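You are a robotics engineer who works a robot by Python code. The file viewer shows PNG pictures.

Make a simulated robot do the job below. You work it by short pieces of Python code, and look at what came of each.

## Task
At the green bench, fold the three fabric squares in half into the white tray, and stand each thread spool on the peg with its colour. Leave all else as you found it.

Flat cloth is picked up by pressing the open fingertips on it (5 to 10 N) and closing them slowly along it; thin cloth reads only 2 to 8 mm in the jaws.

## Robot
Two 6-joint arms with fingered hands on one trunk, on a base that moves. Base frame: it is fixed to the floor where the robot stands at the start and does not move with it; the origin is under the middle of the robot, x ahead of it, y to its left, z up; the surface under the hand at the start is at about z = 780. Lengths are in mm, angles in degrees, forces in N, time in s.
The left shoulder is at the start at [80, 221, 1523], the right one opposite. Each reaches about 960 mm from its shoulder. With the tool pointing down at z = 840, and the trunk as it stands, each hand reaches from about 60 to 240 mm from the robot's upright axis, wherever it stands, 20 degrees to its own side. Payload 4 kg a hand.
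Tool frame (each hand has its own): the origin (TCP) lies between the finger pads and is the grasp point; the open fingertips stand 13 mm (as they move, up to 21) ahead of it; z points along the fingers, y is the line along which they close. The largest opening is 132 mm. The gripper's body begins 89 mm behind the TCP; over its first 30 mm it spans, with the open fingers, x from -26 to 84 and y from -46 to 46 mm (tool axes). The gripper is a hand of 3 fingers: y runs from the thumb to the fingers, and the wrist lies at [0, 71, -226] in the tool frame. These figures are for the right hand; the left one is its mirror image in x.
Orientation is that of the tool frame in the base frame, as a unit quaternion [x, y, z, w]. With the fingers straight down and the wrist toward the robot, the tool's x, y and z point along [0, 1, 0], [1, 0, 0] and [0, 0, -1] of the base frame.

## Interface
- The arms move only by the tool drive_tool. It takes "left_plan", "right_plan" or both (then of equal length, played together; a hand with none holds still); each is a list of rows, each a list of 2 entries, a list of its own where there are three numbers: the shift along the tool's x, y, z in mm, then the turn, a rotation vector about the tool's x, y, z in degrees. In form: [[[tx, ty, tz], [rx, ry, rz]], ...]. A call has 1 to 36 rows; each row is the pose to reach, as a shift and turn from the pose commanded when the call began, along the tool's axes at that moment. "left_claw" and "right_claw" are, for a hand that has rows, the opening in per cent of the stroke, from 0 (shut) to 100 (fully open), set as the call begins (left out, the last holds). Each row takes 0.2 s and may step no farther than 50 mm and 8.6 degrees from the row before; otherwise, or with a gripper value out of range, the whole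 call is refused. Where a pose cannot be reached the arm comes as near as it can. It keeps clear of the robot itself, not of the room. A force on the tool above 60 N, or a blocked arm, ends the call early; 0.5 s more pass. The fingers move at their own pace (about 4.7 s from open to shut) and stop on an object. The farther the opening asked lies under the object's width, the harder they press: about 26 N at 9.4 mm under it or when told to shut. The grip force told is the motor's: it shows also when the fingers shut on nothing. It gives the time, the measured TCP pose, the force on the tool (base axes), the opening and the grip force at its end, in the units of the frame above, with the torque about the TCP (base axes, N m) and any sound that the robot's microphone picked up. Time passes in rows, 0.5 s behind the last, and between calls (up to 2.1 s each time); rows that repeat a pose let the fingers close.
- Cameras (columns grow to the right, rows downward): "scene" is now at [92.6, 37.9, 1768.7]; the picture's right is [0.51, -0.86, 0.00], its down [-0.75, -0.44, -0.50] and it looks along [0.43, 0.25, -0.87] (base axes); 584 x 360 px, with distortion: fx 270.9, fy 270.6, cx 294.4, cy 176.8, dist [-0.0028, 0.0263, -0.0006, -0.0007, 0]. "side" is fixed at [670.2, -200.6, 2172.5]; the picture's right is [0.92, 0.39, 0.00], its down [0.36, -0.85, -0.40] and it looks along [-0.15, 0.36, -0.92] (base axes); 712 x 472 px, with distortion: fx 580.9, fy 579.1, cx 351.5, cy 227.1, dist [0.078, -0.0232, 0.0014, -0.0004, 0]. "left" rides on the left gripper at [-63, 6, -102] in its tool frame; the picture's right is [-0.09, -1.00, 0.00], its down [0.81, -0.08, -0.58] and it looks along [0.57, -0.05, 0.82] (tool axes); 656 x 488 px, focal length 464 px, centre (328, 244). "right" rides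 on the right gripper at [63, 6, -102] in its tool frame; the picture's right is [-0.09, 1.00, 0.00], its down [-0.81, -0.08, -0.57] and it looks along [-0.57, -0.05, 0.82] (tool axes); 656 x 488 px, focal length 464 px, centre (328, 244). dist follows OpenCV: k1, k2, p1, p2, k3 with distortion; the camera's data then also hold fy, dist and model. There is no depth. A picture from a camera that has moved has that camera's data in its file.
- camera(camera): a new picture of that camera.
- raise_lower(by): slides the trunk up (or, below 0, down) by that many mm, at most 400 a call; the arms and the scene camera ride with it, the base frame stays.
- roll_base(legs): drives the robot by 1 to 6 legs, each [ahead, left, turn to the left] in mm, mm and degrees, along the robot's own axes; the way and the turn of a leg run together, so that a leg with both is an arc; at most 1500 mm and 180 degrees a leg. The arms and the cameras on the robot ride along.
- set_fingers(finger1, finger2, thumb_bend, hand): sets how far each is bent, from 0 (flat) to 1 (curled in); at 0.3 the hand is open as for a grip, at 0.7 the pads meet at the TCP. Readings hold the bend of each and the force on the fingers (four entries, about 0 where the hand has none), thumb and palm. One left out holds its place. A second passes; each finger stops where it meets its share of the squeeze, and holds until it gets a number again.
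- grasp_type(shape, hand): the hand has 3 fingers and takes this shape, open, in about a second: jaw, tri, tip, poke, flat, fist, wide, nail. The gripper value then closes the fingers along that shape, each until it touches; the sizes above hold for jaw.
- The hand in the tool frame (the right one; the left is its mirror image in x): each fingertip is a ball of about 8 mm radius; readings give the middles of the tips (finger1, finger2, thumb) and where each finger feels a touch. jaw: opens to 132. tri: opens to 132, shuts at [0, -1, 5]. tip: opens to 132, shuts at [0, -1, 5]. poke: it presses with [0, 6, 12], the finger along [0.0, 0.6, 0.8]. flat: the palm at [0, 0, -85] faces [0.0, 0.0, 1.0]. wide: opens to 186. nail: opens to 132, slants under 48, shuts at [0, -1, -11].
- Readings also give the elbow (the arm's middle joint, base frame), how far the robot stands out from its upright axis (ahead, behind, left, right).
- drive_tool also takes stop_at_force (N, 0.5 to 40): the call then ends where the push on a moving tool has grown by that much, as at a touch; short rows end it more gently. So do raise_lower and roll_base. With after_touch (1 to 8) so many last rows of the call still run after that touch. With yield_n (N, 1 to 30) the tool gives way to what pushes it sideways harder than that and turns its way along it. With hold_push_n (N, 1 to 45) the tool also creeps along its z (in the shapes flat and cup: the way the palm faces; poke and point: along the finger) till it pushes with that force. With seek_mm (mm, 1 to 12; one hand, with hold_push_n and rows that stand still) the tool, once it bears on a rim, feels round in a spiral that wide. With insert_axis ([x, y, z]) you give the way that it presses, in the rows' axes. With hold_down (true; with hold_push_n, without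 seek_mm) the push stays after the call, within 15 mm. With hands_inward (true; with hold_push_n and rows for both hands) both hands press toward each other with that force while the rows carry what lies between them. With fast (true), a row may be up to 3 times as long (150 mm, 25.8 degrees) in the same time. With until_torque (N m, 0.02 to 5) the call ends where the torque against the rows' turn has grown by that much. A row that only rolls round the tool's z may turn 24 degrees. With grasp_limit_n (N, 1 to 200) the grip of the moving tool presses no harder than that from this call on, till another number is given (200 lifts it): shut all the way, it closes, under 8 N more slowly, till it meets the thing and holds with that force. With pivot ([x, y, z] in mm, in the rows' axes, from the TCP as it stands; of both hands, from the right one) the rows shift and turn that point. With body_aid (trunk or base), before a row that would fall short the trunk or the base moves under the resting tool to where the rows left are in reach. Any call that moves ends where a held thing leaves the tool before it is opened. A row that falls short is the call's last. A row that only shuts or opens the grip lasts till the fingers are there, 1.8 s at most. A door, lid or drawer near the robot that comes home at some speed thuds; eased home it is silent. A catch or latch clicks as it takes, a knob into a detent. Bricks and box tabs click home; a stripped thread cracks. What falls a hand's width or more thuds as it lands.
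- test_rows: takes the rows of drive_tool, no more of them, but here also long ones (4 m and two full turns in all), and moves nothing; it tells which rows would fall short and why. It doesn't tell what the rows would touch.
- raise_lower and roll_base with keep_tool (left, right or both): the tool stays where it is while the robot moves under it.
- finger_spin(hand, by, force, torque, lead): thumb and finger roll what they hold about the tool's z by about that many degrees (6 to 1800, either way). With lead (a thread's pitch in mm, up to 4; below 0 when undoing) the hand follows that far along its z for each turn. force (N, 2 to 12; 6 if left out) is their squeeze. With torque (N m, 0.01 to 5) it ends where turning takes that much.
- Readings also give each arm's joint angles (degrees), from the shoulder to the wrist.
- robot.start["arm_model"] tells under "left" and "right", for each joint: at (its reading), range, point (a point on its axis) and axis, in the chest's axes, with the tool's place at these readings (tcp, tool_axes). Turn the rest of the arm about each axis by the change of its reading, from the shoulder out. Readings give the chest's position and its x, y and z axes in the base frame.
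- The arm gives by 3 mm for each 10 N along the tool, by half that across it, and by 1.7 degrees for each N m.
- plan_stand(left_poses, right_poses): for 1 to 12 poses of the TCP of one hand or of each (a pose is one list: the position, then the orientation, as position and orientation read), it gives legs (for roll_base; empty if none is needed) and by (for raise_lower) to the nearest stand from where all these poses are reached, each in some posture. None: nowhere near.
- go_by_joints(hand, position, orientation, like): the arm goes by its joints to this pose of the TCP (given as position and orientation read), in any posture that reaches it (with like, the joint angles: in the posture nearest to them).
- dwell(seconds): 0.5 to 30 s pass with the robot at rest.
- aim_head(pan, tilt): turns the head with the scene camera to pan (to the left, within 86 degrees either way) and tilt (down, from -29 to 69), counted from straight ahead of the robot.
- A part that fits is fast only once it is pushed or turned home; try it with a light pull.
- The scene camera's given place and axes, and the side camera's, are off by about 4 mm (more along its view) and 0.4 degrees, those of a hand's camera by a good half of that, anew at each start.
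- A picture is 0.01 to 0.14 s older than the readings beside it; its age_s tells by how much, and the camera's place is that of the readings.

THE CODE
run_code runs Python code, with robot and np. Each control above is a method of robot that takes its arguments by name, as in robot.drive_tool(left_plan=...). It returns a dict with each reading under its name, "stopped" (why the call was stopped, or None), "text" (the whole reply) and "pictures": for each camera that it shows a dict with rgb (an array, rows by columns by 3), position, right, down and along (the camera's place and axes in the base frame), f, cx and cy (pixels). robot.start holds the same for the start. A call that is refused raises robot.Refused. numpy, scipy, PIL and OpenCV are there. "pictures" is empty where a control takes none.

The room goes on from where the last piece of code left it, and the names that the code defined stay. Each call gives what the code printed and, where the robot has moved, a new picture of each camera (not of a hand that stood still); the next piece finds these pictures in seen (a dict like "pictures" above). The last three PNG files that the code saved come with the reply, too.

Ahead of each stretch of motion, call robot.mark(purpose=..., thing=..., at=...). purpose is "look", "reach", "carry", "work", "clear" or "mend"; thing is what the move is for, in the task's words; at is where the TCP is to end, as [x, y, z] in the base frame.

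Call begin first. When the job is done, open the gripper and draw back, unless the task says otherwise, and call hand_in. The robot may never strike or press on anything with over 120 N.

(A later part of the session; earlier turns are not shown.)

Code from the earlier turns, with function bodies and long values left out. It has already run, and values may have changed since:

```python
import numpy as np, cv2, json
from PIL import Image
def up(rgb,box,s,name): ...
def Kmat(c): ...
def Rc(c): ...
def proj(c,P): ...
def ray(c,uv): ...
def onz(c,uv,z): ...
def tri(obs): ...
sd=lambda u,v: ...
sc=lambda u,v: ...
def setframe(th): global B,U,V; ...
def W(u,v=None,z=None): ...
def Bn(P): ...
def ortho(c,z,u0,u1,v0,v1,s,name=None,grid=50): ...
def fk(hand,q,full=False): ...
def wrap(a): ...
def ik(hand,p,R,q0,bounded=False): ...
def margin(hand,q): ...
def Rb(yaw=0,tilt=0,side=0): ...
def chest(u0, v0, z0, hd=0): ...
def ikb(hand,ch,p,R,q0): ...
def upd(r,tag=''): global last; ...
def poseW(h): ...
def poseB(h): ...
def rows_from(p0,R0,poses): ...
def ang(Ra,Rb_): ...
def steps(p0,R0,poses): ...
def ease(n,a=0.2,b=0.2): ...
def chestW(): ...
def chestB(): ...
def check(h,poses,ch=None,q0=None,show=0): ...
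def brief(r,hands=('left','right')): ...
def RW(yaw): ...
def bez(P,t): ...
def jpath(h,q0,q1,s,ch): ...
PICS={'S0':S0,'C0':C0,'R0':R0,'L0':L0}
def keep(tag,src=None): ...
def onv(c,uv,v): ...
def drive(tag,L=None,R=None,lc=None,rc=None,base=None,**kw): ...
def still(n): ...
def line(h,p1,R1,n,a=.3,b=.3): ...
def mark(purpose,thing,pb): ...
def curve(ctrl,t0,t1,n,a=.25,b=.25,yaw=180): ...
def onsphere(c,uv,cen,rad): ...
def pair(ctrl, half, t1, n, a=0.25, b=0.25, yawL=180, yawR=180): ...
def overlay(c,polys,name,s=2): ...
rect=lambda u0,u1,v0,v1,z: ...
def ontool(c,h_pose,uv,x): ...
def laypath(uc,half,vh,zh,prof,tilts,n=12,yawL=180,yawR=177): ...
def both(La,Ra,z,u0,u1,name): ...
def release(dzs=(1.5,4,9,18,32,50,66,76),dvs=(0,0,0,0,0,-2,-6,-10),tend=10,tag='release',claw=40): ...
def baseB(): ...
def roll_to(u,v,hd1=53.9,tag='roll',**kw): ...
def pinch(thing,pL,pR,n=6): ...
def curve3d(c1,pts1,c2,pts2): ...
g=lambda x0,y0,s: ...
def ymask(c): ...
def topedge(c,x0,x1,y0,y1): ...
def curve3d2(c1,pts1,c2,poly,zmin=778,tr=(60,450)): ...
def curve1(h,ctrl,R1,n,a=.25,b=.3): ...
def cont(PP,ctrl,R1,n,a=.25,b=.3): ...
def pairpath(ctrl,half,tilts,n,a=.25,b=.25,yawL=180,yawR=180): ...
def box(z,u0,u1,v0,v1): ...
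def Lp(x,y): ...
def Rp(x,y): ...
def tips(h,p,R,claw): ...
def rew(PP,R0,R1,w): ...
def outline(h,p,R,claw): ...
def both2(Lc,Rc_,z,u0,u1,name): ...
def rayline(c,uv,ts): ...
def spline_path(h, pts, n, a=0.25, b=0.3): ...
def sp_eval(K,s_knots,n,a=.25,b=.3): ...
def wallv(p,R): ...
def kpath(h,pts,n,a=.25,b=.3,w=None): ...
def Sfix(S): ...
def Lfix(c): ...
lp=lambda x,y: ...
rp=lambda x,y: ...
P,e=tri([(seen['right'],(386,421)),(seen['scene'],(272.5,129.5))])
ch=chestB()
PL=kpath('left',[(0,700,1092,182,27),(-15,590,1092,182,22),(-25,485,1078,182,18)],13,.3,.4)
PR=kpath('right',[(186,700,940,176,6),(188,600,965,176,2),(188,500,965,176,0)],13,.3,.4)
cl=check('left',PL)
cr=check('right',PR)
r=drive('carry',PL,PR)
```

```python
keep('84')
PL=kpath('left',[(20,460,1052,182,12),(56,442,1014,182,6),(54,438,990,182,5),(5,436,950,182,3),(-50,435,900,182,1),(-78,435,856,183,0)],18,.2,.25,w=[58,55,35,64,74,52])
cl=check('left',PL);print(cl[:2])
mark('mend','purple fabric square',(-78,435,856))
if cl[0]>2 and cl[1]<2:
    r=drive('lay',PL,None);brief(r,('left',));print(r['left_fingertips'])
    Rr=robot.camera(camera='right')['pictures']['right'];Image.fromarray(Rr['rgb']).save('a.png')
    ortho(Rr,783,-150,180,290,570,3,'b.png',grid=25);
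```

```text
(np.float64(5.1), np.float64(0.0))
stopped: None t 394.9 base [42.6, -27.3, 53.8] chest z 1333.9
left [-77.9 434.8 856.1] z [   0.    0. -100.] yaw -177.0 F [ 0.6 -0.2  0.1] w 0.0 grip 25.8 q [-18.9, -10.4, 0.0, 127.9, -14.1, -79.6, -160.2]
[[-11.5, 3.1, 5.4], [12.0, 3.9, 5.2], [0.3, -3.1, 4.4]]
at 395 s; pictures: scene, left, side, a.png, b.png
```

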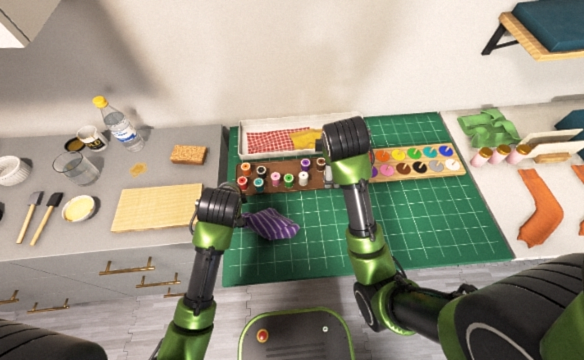

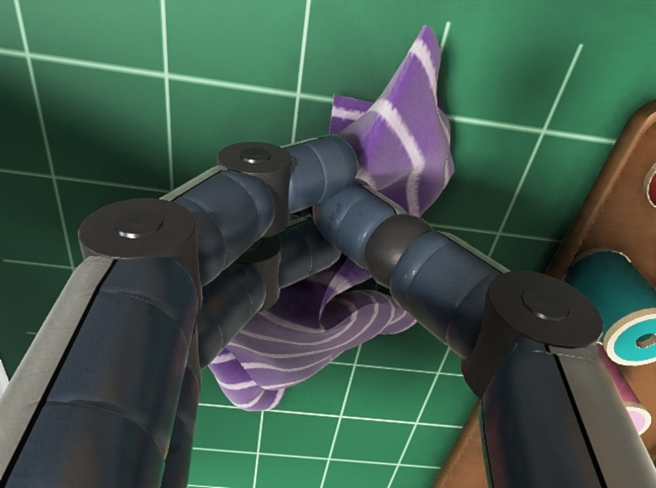

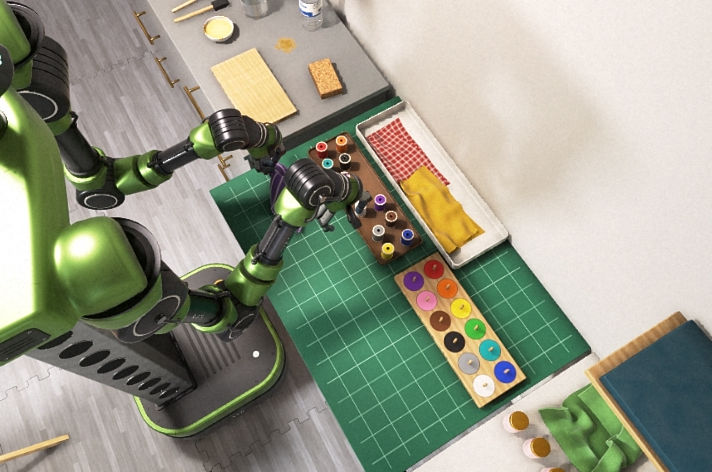

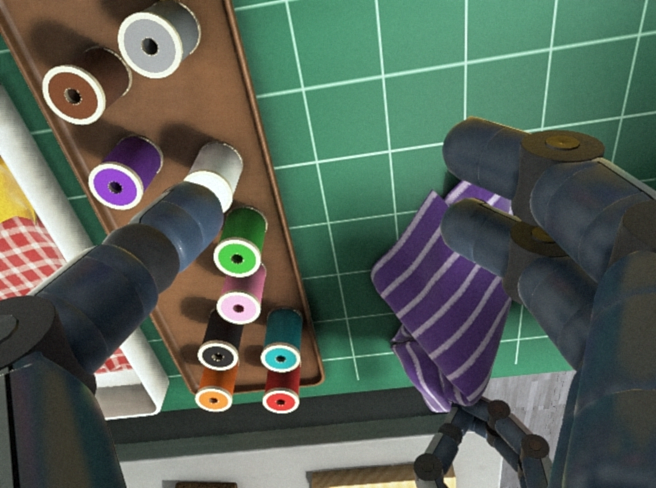

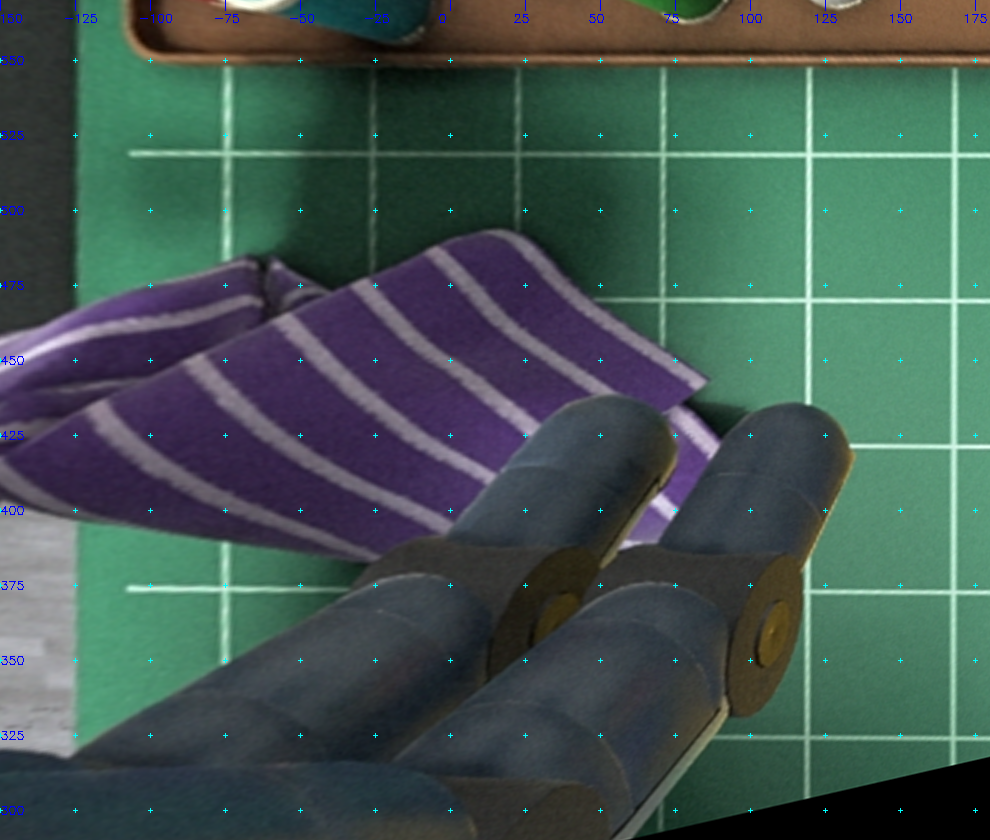

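```python
keep('85');PICS['R85']=Rr
ortho(seen['scene'],785,-150,180,290,570,3,'a.png',grid=25)
up(seen['left']['rgb'],(190,250,440,430),4,'b.png')
up(Rr['rgb'],(360,160,540,420),4,'c.png')
```

```text
at 395 s; pictures: a.png, b.png, c.png
```

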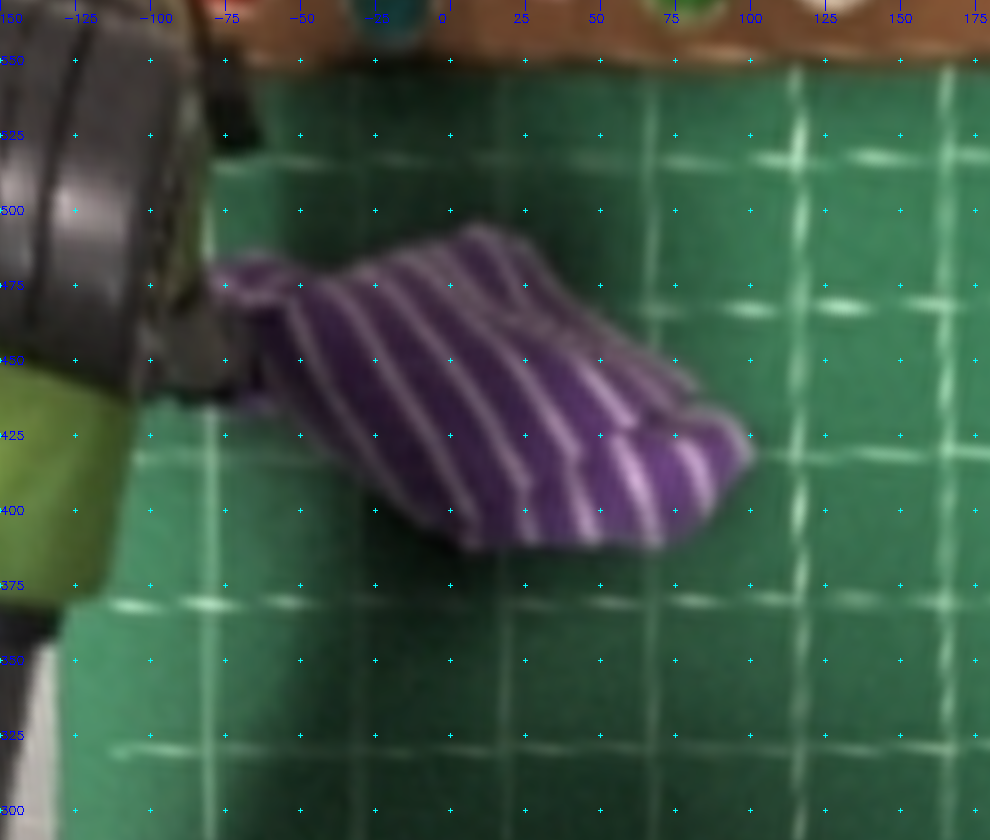

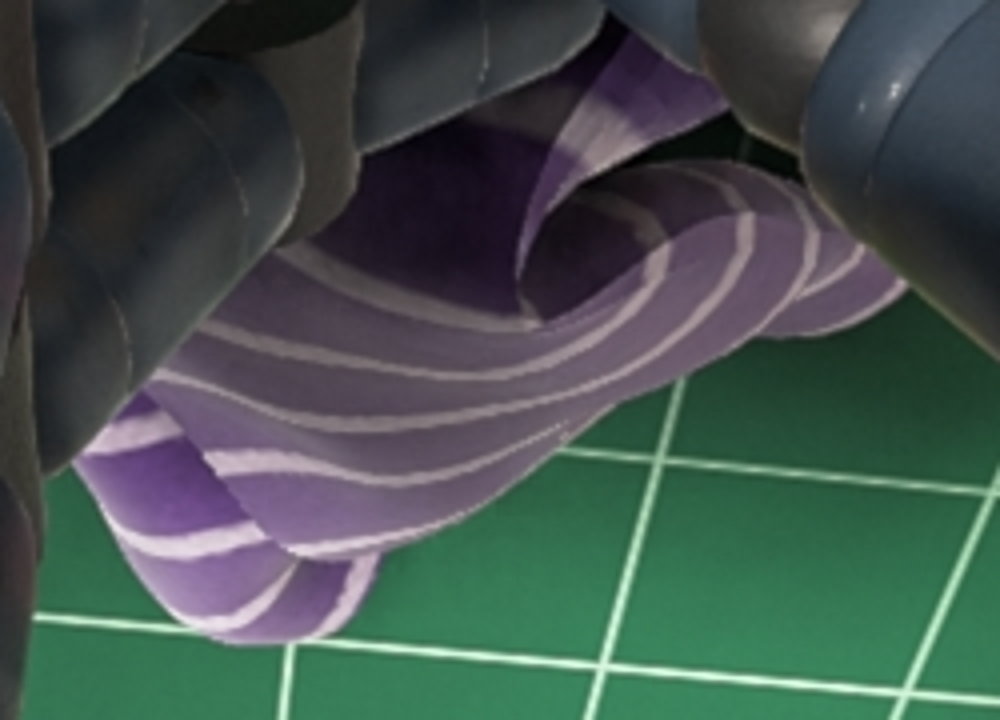

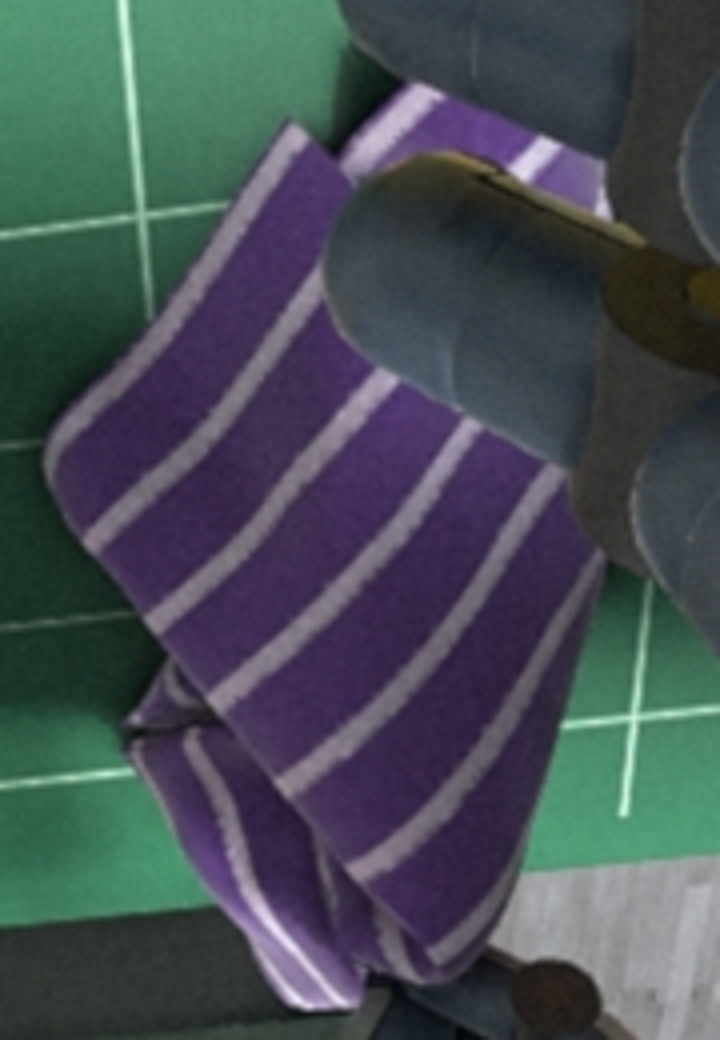

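```python
PR=kpath('right',[(140,440,920,178,0),(84,400,845,179,0)],10,.25,.35)
print(check('right',PR)[:2])
mark('mend','purple fabric square',(82,397,796))
r=drive('hover',None,PR,None,25);brief(r,('right',))
Rr=robot.camera(camera='right')['pictures']['right']
ortho(Rr,790,0,160,340,480,6,'b.png',grid=25);
```

```text
(np.float64(4.3), np.float64(0.0))
stopped: None t 397.4 base [42.6, -27.3, 53.8] chest z 1333.9
right [ 83.9 399.7 844.9] z [   0.    0. -100.] yaw 178.9 F [ 0.1  0.2 -0.2] w 33.3 grip 0.0 q [-38.3, -8.5, 0.0, 124.1, -24.2, -83.2, -144.9]
at 397 s; pictures: scene, right, side, b.png
```

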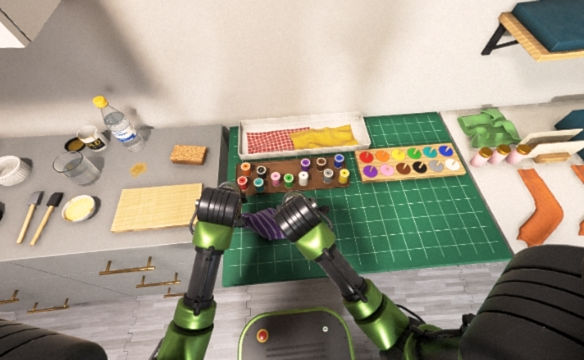

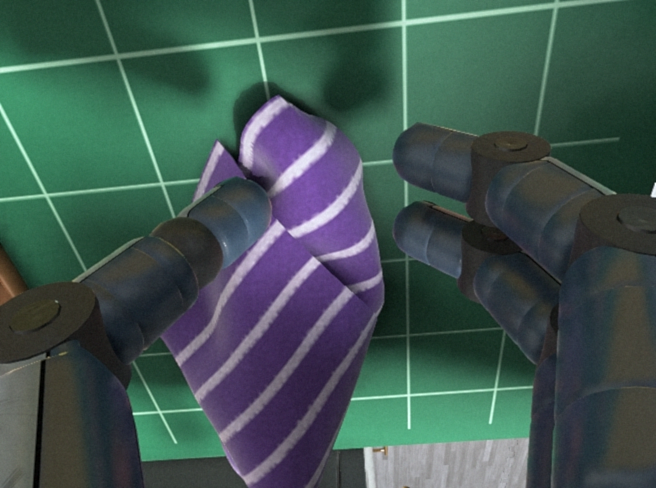

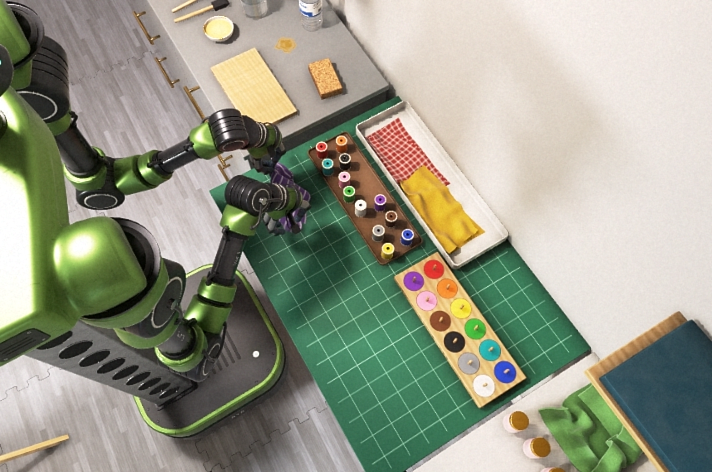

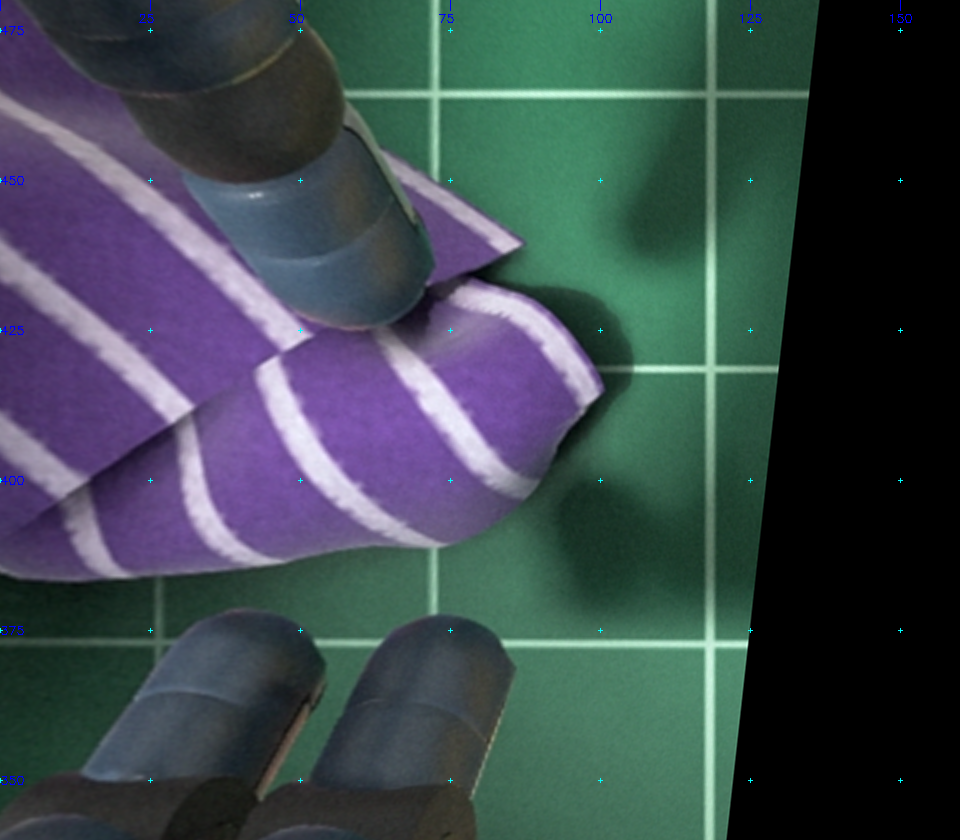

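```python
PR=line('right',(80,395,796.5),Rb(179,-.4),6,.2,.5)
r=drive('down',None,PR);brief(r,('right',))
if not r['stopped']:
    r=upd(robot.drive_tool(right_plan=still(2),hold_push_n=5),'press');brief(r,('right',))
    r=upd(robot.drive_tool(right_plan=still(9),right_claw=0,hold_push_n=5),'pinch');brief(r,('right',));print(r['right_fingertips'])
```

```text
stopped: None t 399.0 base [42.6, -27.3, 53.8] chest z 1333.9
right [ 80.1 395.2 796.4] z [  -0.   -1. -100.] yaw 178.9 F [-0.3  0.2  0.2] w 33.3 grip 0.0 q [-39.1, -10.3, 0.0, 117.6, -24.9, -76.4, -140.7]
stopped: None t 399.7 base [42.6, -27.3, 53.8] chest z 1333.9
right [ 79.9 395.2 794.3] z [  -0.   -1. -100.] yaw 178.9 F [0.1 0.1 2.1] w 33.3 grip 0.1 q [-39.1, -10.4, 0.0, 117.2, -25.0, -76.1, -140.5]
stopped: None t 403.7 base [42.6, -27.3, 53.8] chest z 1333.9
right [ 79.9 395.5 794.7] z [   0.   -1. -100.] yaw 178.9 F [0.7 0.5 4.5] w 0.0 grip 26.0 q [-39.1, -10.3, 0.0, 117.2, -25.0, -76.0, -140.5]
[[12.0, 2.9, 5.6], [-11.5, 3.2, 5.3], [0.1, -8.7, 4.5]]
at 404 s; pictures: scene, right, side
```

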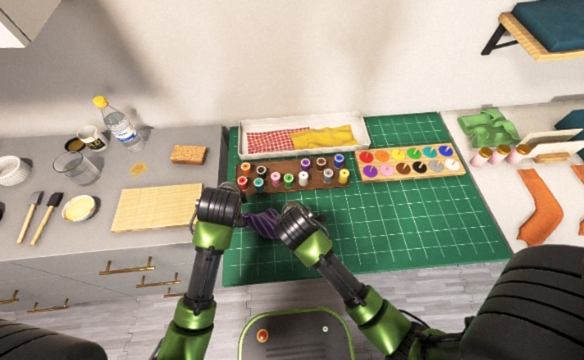

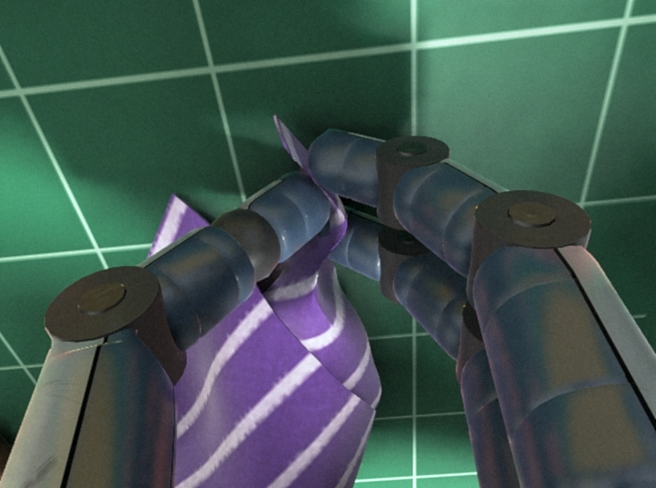

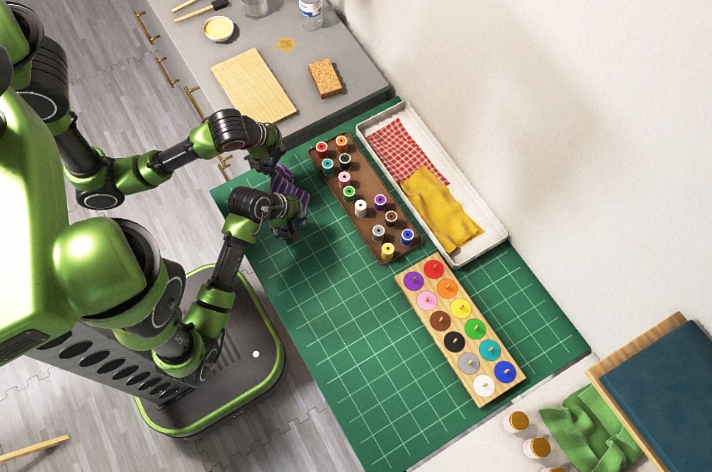

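```python
n=19
p0,R0=poseB('left')
PL=[(p0+[0,0,dz],R0) for dz in(0,0,1,4)]
PL=cont(PL,[(-75,450,905),(-50,640,905),(-38,755,868)],Rb(182,8),n-4,.3,.35)
p0,R0=poseB('right')
PR=kpath('right',[(90,400,850,179,1),(115,430,960,178,6),(135,490,1085,177,18)],n,.4,.25)
cl=check('left',PL);cr=check('right',PR);print(cl[:2],cr[:2]);print([tuple(np.round(p).astype(int)) for p,_ in PL][-9:])
mark('mend','purple fabric square',(135,490,1085))
if min(cl[0],cr[0])>2 and max(cl[1],cr[1])<2:
    r=drive('lift',PL,PR,20,None);brief(r);print(r['right_fingertips'])
```

```text
(np.float64(7.6), np.float64(0.0)) (np.float64(5.2), np.float64(0.0))
[(np.int64(-58), np.int64(581), np.int64(895)), (np.int64(-55), np.int64(610), np.int64(893)), (np.int64(-51), np.int64(638), np.int64(891)), (np.int64(-48), np.int64(667), np.int64(888)), (np.int64(-45), np.int64(695), np.int64(883)), (np.int64(-42), np.int64(718), np.int64(878)), (np.int64(-40), np.int64(736), np.int64(874)), (np.int64(-39), np.int64(748), np.int64(870)), (np.int64(-38), np.int64(755), np.int64(868))]
stopped: None t 408.3 base [42.6, -27.3, 53.8] chest z 1333.9
left [-37.9 755.1 867.8] z [ -0.  14. -99.] yaw -177.9 F [-0.1 -0.2 -0.4] w 27.6 grip 0.0 q [-13.3, 33.4, 0.0, 69.8, -13.5, -57.0, -162.0]
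right [ 136.   489.4 1083. ] z [ -0.  31. -95.] yaw 177.1 F [-0.3 -0.6 -0.4] w 0.0 grip 25.9 q [-28.2, 13.5, 0.0, 142.8, -25.7, -100.6, -167.0]
[[12.0, 2.9, 5.6], [-11.5, 3.2, 5.3], [0.1, -8.7, 4.5]]
at 408 s; pictures: scene, right, left, side
```

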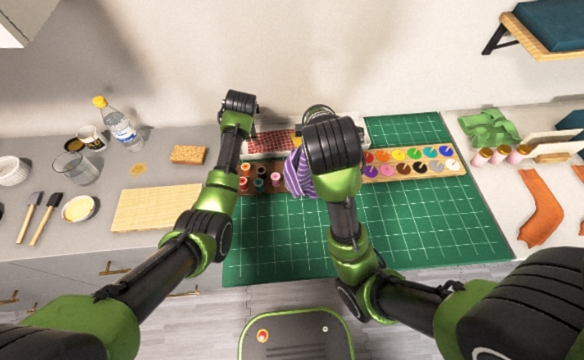

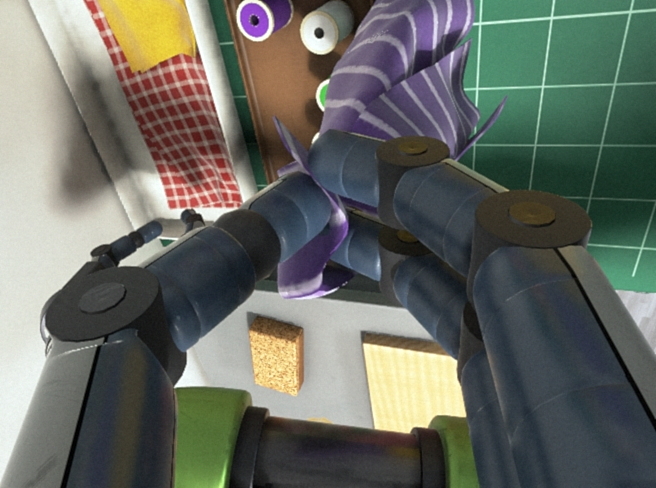

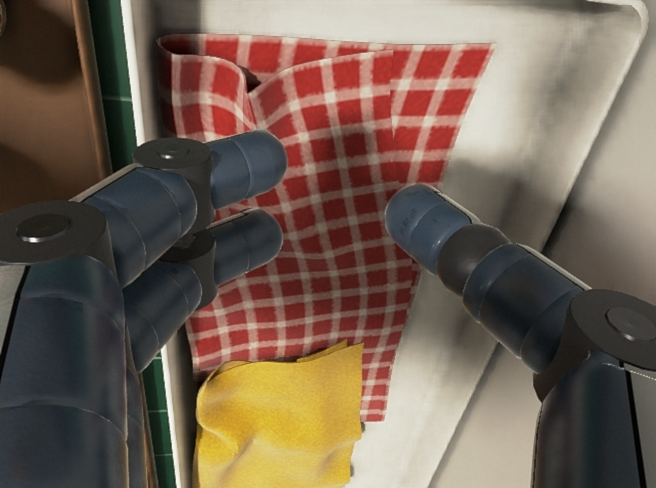

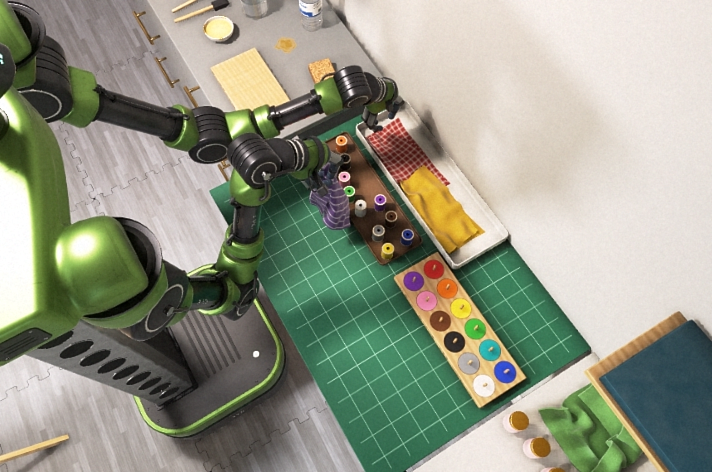

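```python
keep('86')
L2=Lfix(seen['left'])
for nm,uv in(('top corner',(392,50)),('bottom corner',(494,43)),('ridge',(250,90)),('fold',(160,42))): print(nm,Bn(onz(L2,uv,787.5))[0])
ortho(L2,788,-100,120,690,860,4,'a.png',grid=25)
up(seen['side']['rgb'],(290,130,380,245),8,'b.png')
up(seen['scene']['rgb'],(265,125,340,210),10,'c.png')
```

```text
top corner [-61.4 784.3 787.5]
bottom corner [-68.  824.1 787.5]
ridge [-41.6 731.8 787.5]
fold [-55.7 700.  787.5]
at 408 s; pictures: a.png, b.png, c.png
```

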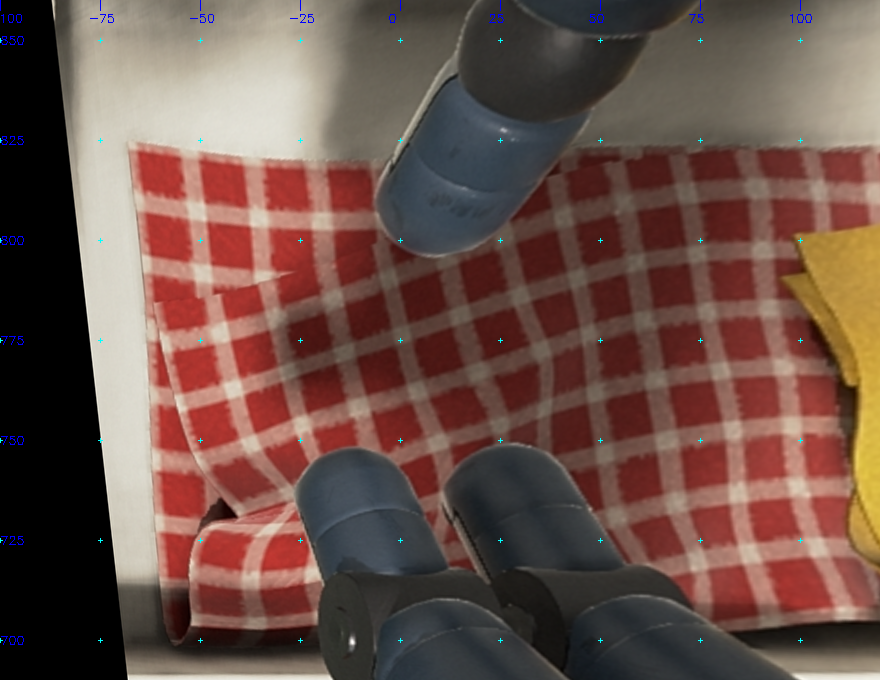

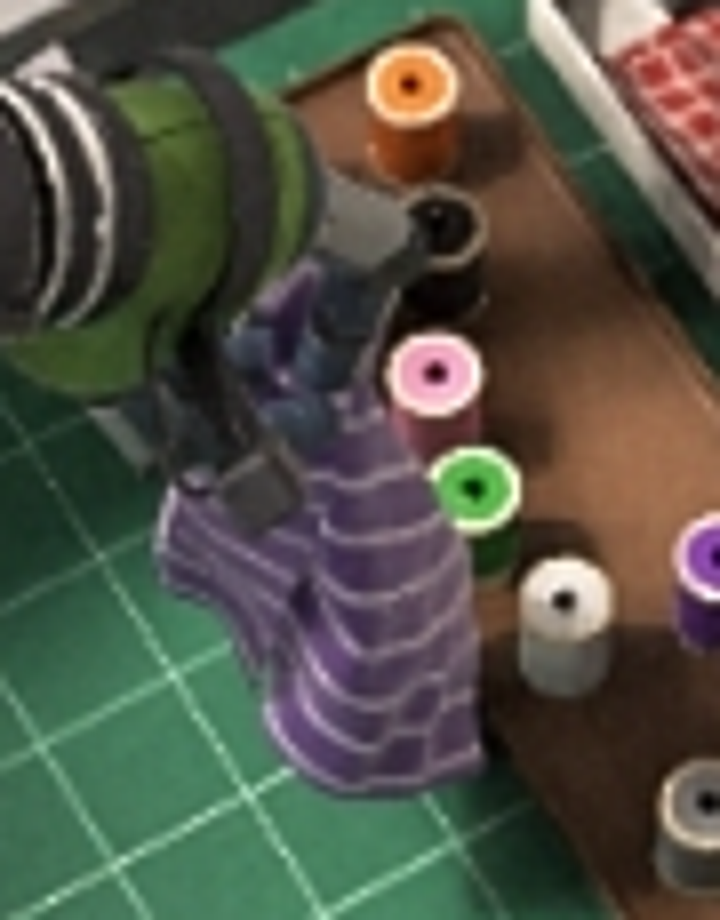

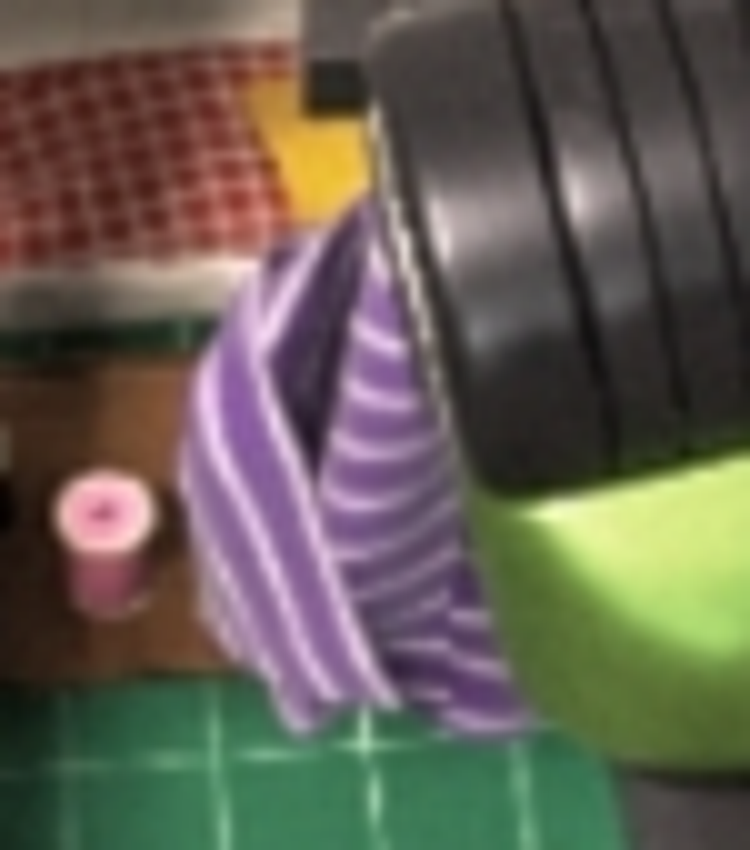

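```python
mark('mend','red fabric square',(-39,805,798))
PL=kpath('left',[(-36,764,835,182,11),(-36,768,800.5,182,12)],8,.25,.45)
r=drive('down',PL,None,0);brief(r,('left',))
if not r['stopped']:
    p0,R0=poseB('left')
    PL=[(p0,R0)]*3+[(p0+np.array([-3,35,0])*s,R0) for s in ease(8,.3,.3)]
    r=drive('drag',PL,None,hold_push_n=2.5);brief(r,('left',))
    Lc=robot.camera(camera='left')['pictures']['left']
    ortho(Lfix(Lc),788,-100,120,690,860,4,'a.png',grid=25)
```

```text
stopped: None t 410.7 base [42.6, -27.3, 53.8] chest z 1333.9
left [-35.6 768.5 800.1] z [  0.  21. -98.] yaw -177.9 F [-0.3 -0.4 -0.1] w 0.0 grip 2.7 q [-13.4, 33.0, 0.0, 58.0, -18.0, -41.3, -156.0]
stopped: None t 413.5 base [42.6, -27.3, 53.8] chest z 1333.9
left [-38.9 804.5 796.7] z [  0.  21. -98.] yaw -177.9 F [-0.2 -0.6  0.9] w 0.0 grip 26.4 q [-12.3, 41.5, 0.0, 42.6, -19.7, -34.4, -154.0]
at 414 s; pictures: scene, left, side, a.png
```

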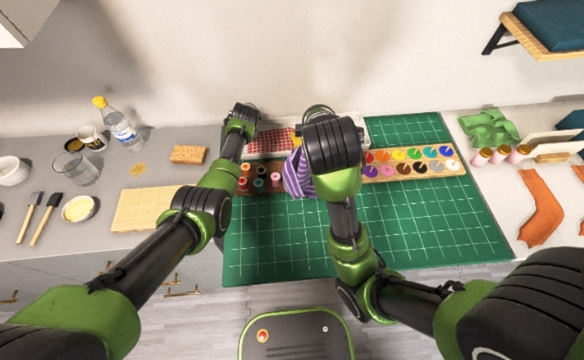

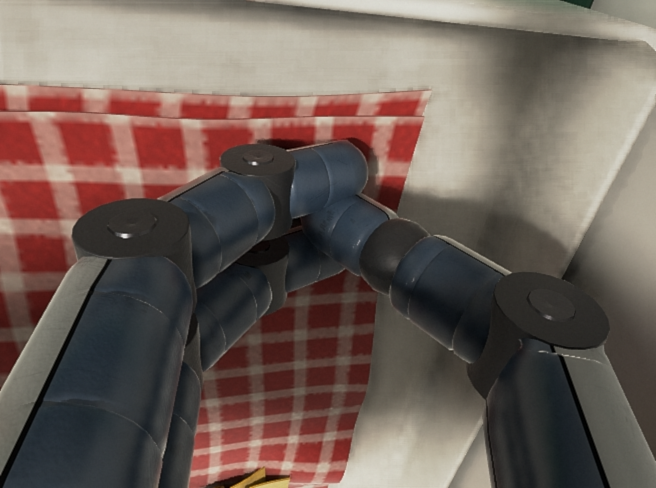

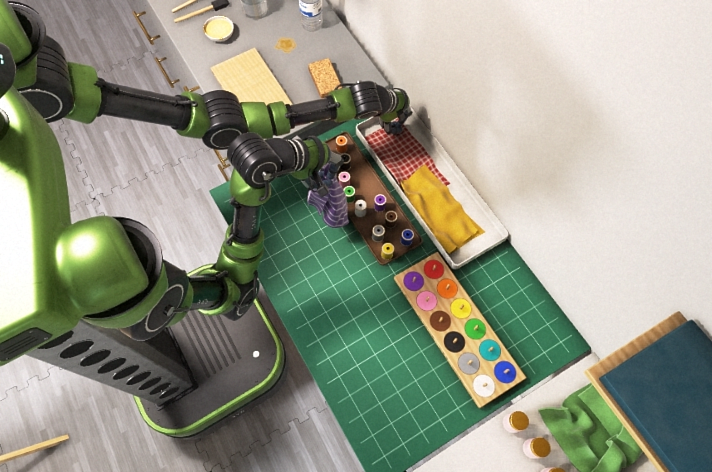

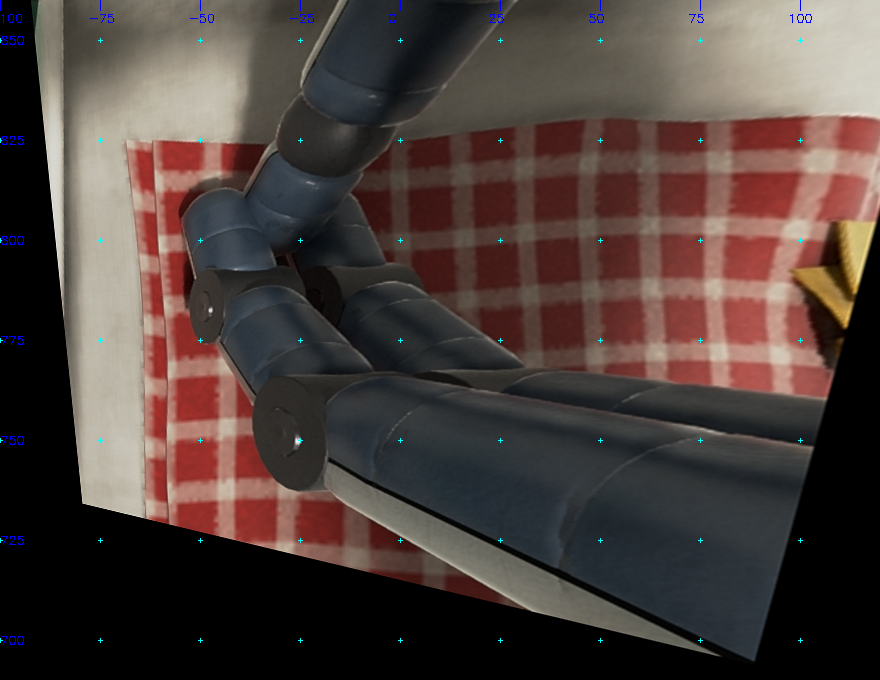

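```python
PL=kpath('left',[(-39,802,815,182,12),(-45,770,875,182,9),(-60,620,930,182,4),(-70,480,950,182,0)],16,.3,.3)
print(check('left',PL)[:2])
mark('reach','purple fabric square',(-70,480,950))
r=drive('back',PL[:3],None) if False else None
p0,R0=poseB('left')
r=drive('back',PL,None,30);brief(r,('left',))
```

```text
(np.float64(5.0), np.float64(0.0))
stopped: None t 417.2 base [42.6, -27.3, 53.8] chest z 1333.9
left [-70.1 479.5 949.3] z [  -1.    1. -100.] yaw -178.3 F [ 0.1 -0.  -0.1] w 39.0 grip 0.0 q [-17.9, 3.9, 0.0, 130.6, -13.0, -95.5, -166.3]
at 417 s; pictures: scene, left, side
```

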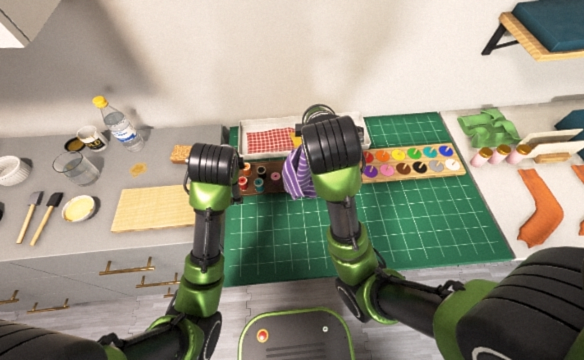

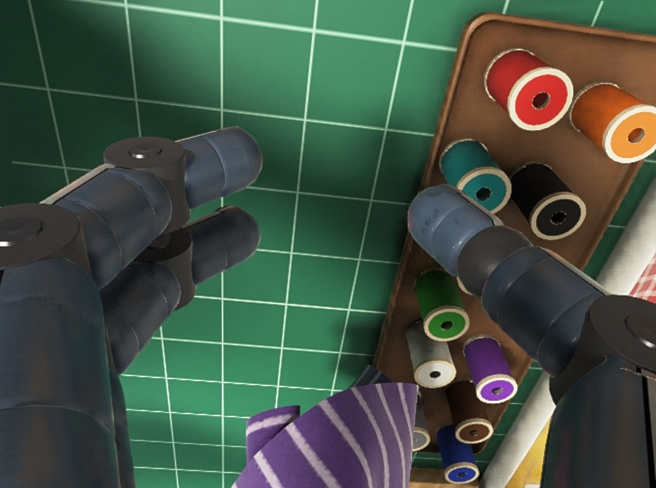

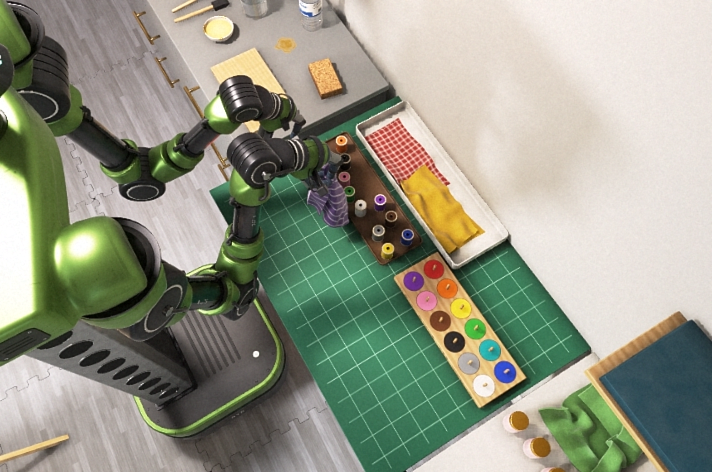

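```python
keep('87')
Rr=robot.camera(camera='right')['pictures']['right'];PICS['R87']=Rr
up(Rr['rgb'],(300,0,530,200),5,'a.png')
up(seen['left']['rgb'],(210,350,450,488),5,'b.png')
C=seen['scene'];S2=Sfix(seen['side']);L2=Lfix(seen['left'])
def epi(c,uv,others,zs):
    for z in zs:
        P=onz(c,uv,z)[0];print('  ',np.round(Bn(P)),[np.round(proj(o,P)[0]) for o in others])
for nm,uv in(('tipA',(505,97)),('tipB',(470,41)),('tipC',(473,10))):
    print(nm);epi(Rr,uv,[C,S2,L2],(800,830,860,890,920))
for nm,uv in(('L1',(299,406)),('L2',(248,418)),('L3',(417,384)),('L4',(368,367))):
    print(nm);epi(L2,uv,[C,S2,Rr],(785,810,835,860,885))
```

```text
tipA
   [ 67. 448. 800.] [array([288., 217.]), array([303., 215.]), array([261., 267.])]
   [ 78. 448. 830.] [array([291., 213.]), array([305., 214.]), array([255., 308.])]
   [ 88. 448. 860.] [array([295., 209.]), array([306., 212.]), array([248., 355.])]
   [ 99. 448. 890.] [array([298., 204.]), array([307., 210.]), array([241., 409.])]
   [109. 449. 920.] [array([302., 198.]), array([308., 208.]), array([233., 471.])]
tipB
   [110. 475. 800.] [array([301., 208.]), array([321., 223.]), array([295., 316.])]
   [117. 473. 830.] [array([303., 205.]), array([321., 221.]), array([289., 353.])]
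   [124. 471. 860.] [array([306., 201.]), array([321., 219.]), array([282., 396.])]
   [131. 469. 890.] [array([309., 196.]), array([321., 216.]), array([275., 444.])]
   [138. 467. 920.] [array([312., 192.]), array([321., 214.]), array([266., 501.])]
tipC
   [131. 474. 800.] [array([307., 208.]), array([324., 230.]), array([291., 335.])]
   [136. 472. 830.] [array([309., 204.]), array([324., 227.]), array([285., 371.])]
   [141. 470. 860.] [array([312., 200.]), array([324., 225.]), array([279., 412.])]
   [147. 468. 890.] [array([314., 196.]), array([324., 222.]), array([272., 459.])]
   [152. 466. 920.] [array([317., 192.]), array([324., 219.]), array([263., 513.])]
L1
   [237. 489. 785.] [array([339., 204.]), array([351., 262.]), array([ 456., -182.])]
   [202. 487. 810.] [array([329., 201.]), array([343., 248.]), array([ 454., -113.])]
   [168. 485. 835.] [array([319., 199.]), array([335., 234.]), array([453., -44.])]
   [134. 483. 860.] [array([309., 197.]), array([327., 220.]), array([451.,  26.])]
   [ 99. 481. 885.] [array([297., 194.]), array([319., 205.]), array([449.,  95.])]
L2
   [260. 443. 785.] [array([349., 216.]), array([340., 279.]), array([ 543., -259.])]
   [224. 445. 810.] [array([338., 213.]), array([333., 263.]), array([ 532., -174.])]
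   [187. 447. 835.] [array([327., 210.]), array([326., 247.]), array([521., -92.])]
   [151. 450. 860.] [array([316., 206.]), array([319., 231.]), array([511., -11.])]
   [114. 452. 885.] [array([303., 203.]), array([312., 215.]), array([501.,  68.])]
L3
   [194. 590. 785.] [array([321., 178.]), array([376., 230.]), array([314., -73.])]
   [164. 579. 810.] [array([314., 178.]), array([366., 219.]), array([324., -23.])]
   [133. 567. 835.] [array([305., 178.]), array([356., 208.]), array([334.,  28.])]
   [103. 556. 860.] [array([296., 177.]), array([346., 197.]), array([344.,  81.])]
   [ 73. 544. 885.] [array([287., 177.]), array([336., 185.]), array([355., 136.])]
L4
   [177. 543. 785.] [array([318., 191.]), array([357., 233.]), array([378., -55.])]
   [148. 536. 810.] [array([310., 189.]), array([348., 222.]), array([383.,  -6.])]
   [119. 529. 835.] [array([302., 188.]), array([340., 211.]), array([388.,  45.])]
   [ 91. 522. 860.] [array([293., 187.]), array([332., 199.]), array([393.,  97.])]
   [ 62. 515. 885.] [array([284., 185.]), array([323., 187.]), array([398., 151.])]
at 417 s; pictures: a.png, b.png
```

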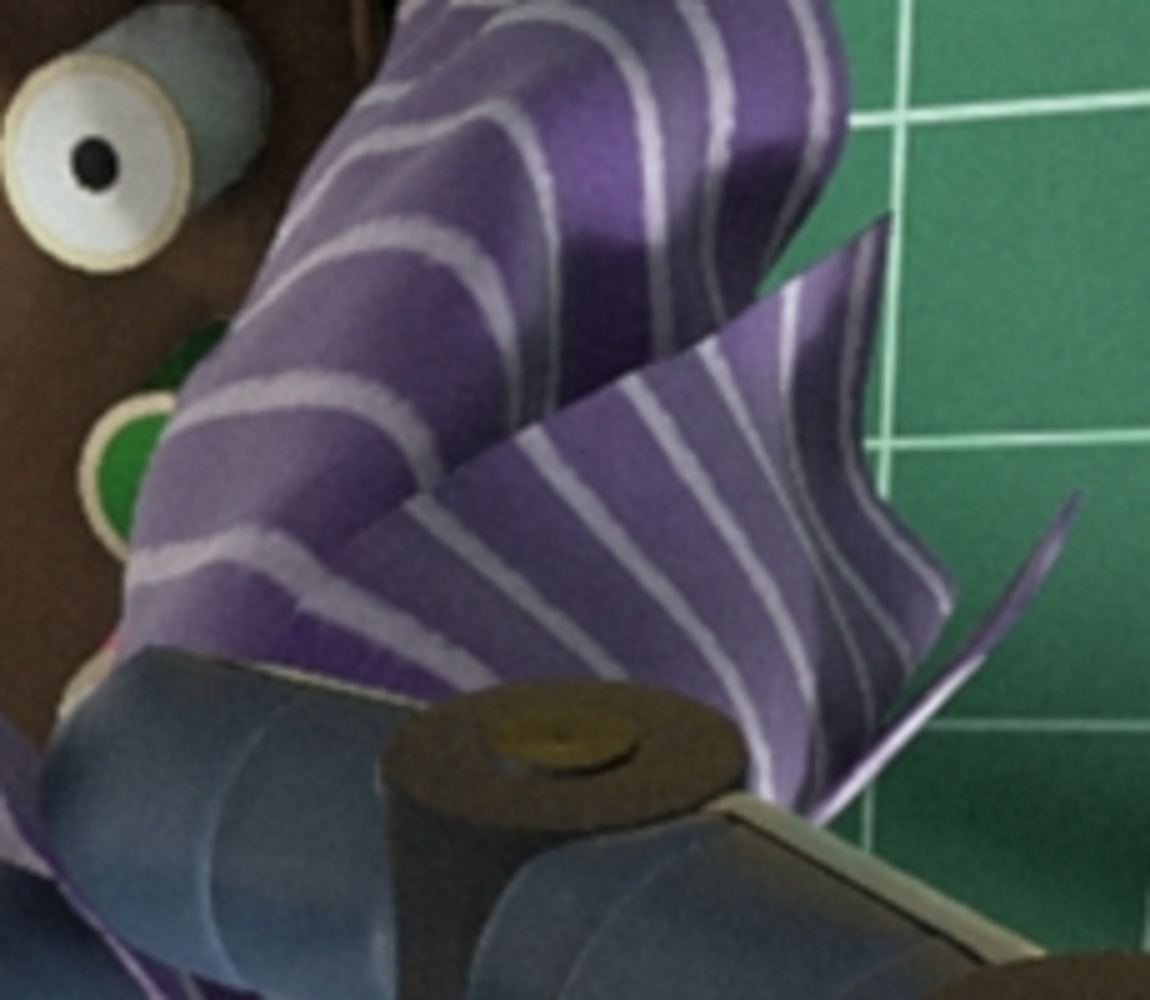

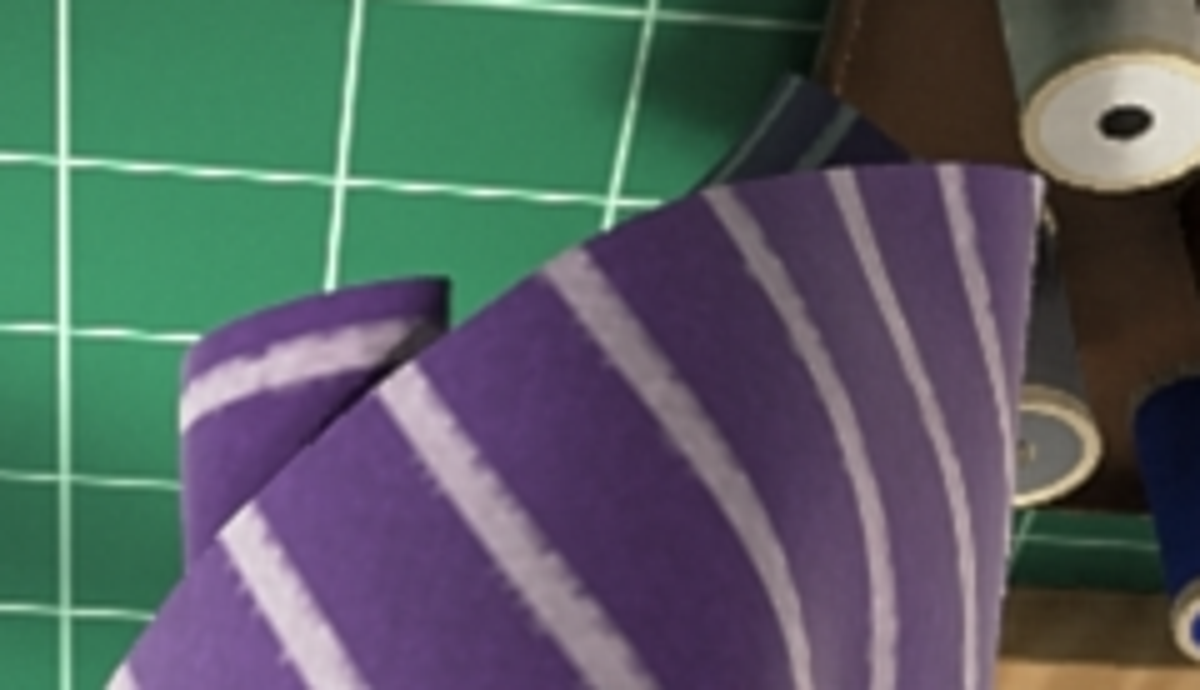

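```python
for yw,t in((87,18),(87,25),(100,20)):
    PR=line('right',(140,490,1090),Rb(yw,t),12)
    c=check('right',PR);print(yw,t,c[:2],np.round(c[2][-1]))
for sd in(35,-35):
    R=Rb(182,0,sd);PL=line('left',(-10,500,930),R,12);c=check('left',PL);print(sd,np.round(R[:,2],2),c[:2],np.round(c[2][-1]))
```

```text
87 18 (np.float64(-21.8), np.float64(0.0)) [ -31.   27.    0.  125.  -73. -137. -112.]
87 25 (np.float64(-18.0), np.float64(0.0)) [ -33.   24.    0.  129.  -73. -133. -106.]
100 20 (np.float64(-13.8), np.float64(0.0)) [ -33.   25.    0.  129.  -70. -129. -118.]
35 [-0.6  0.  -0.8] (np.float64(4.0), np.float64(0.0)) [ -40.   15.    0.  104.  -50.  -97. -168.]
-35 [ 0.6  0.  -0.8] (np.float64(5.8), np.float64(0.0)) [  -5.    0.    0.  123.   22.  -78. -156.]
at 417 s; pictures: none, as the robot has not moved
```

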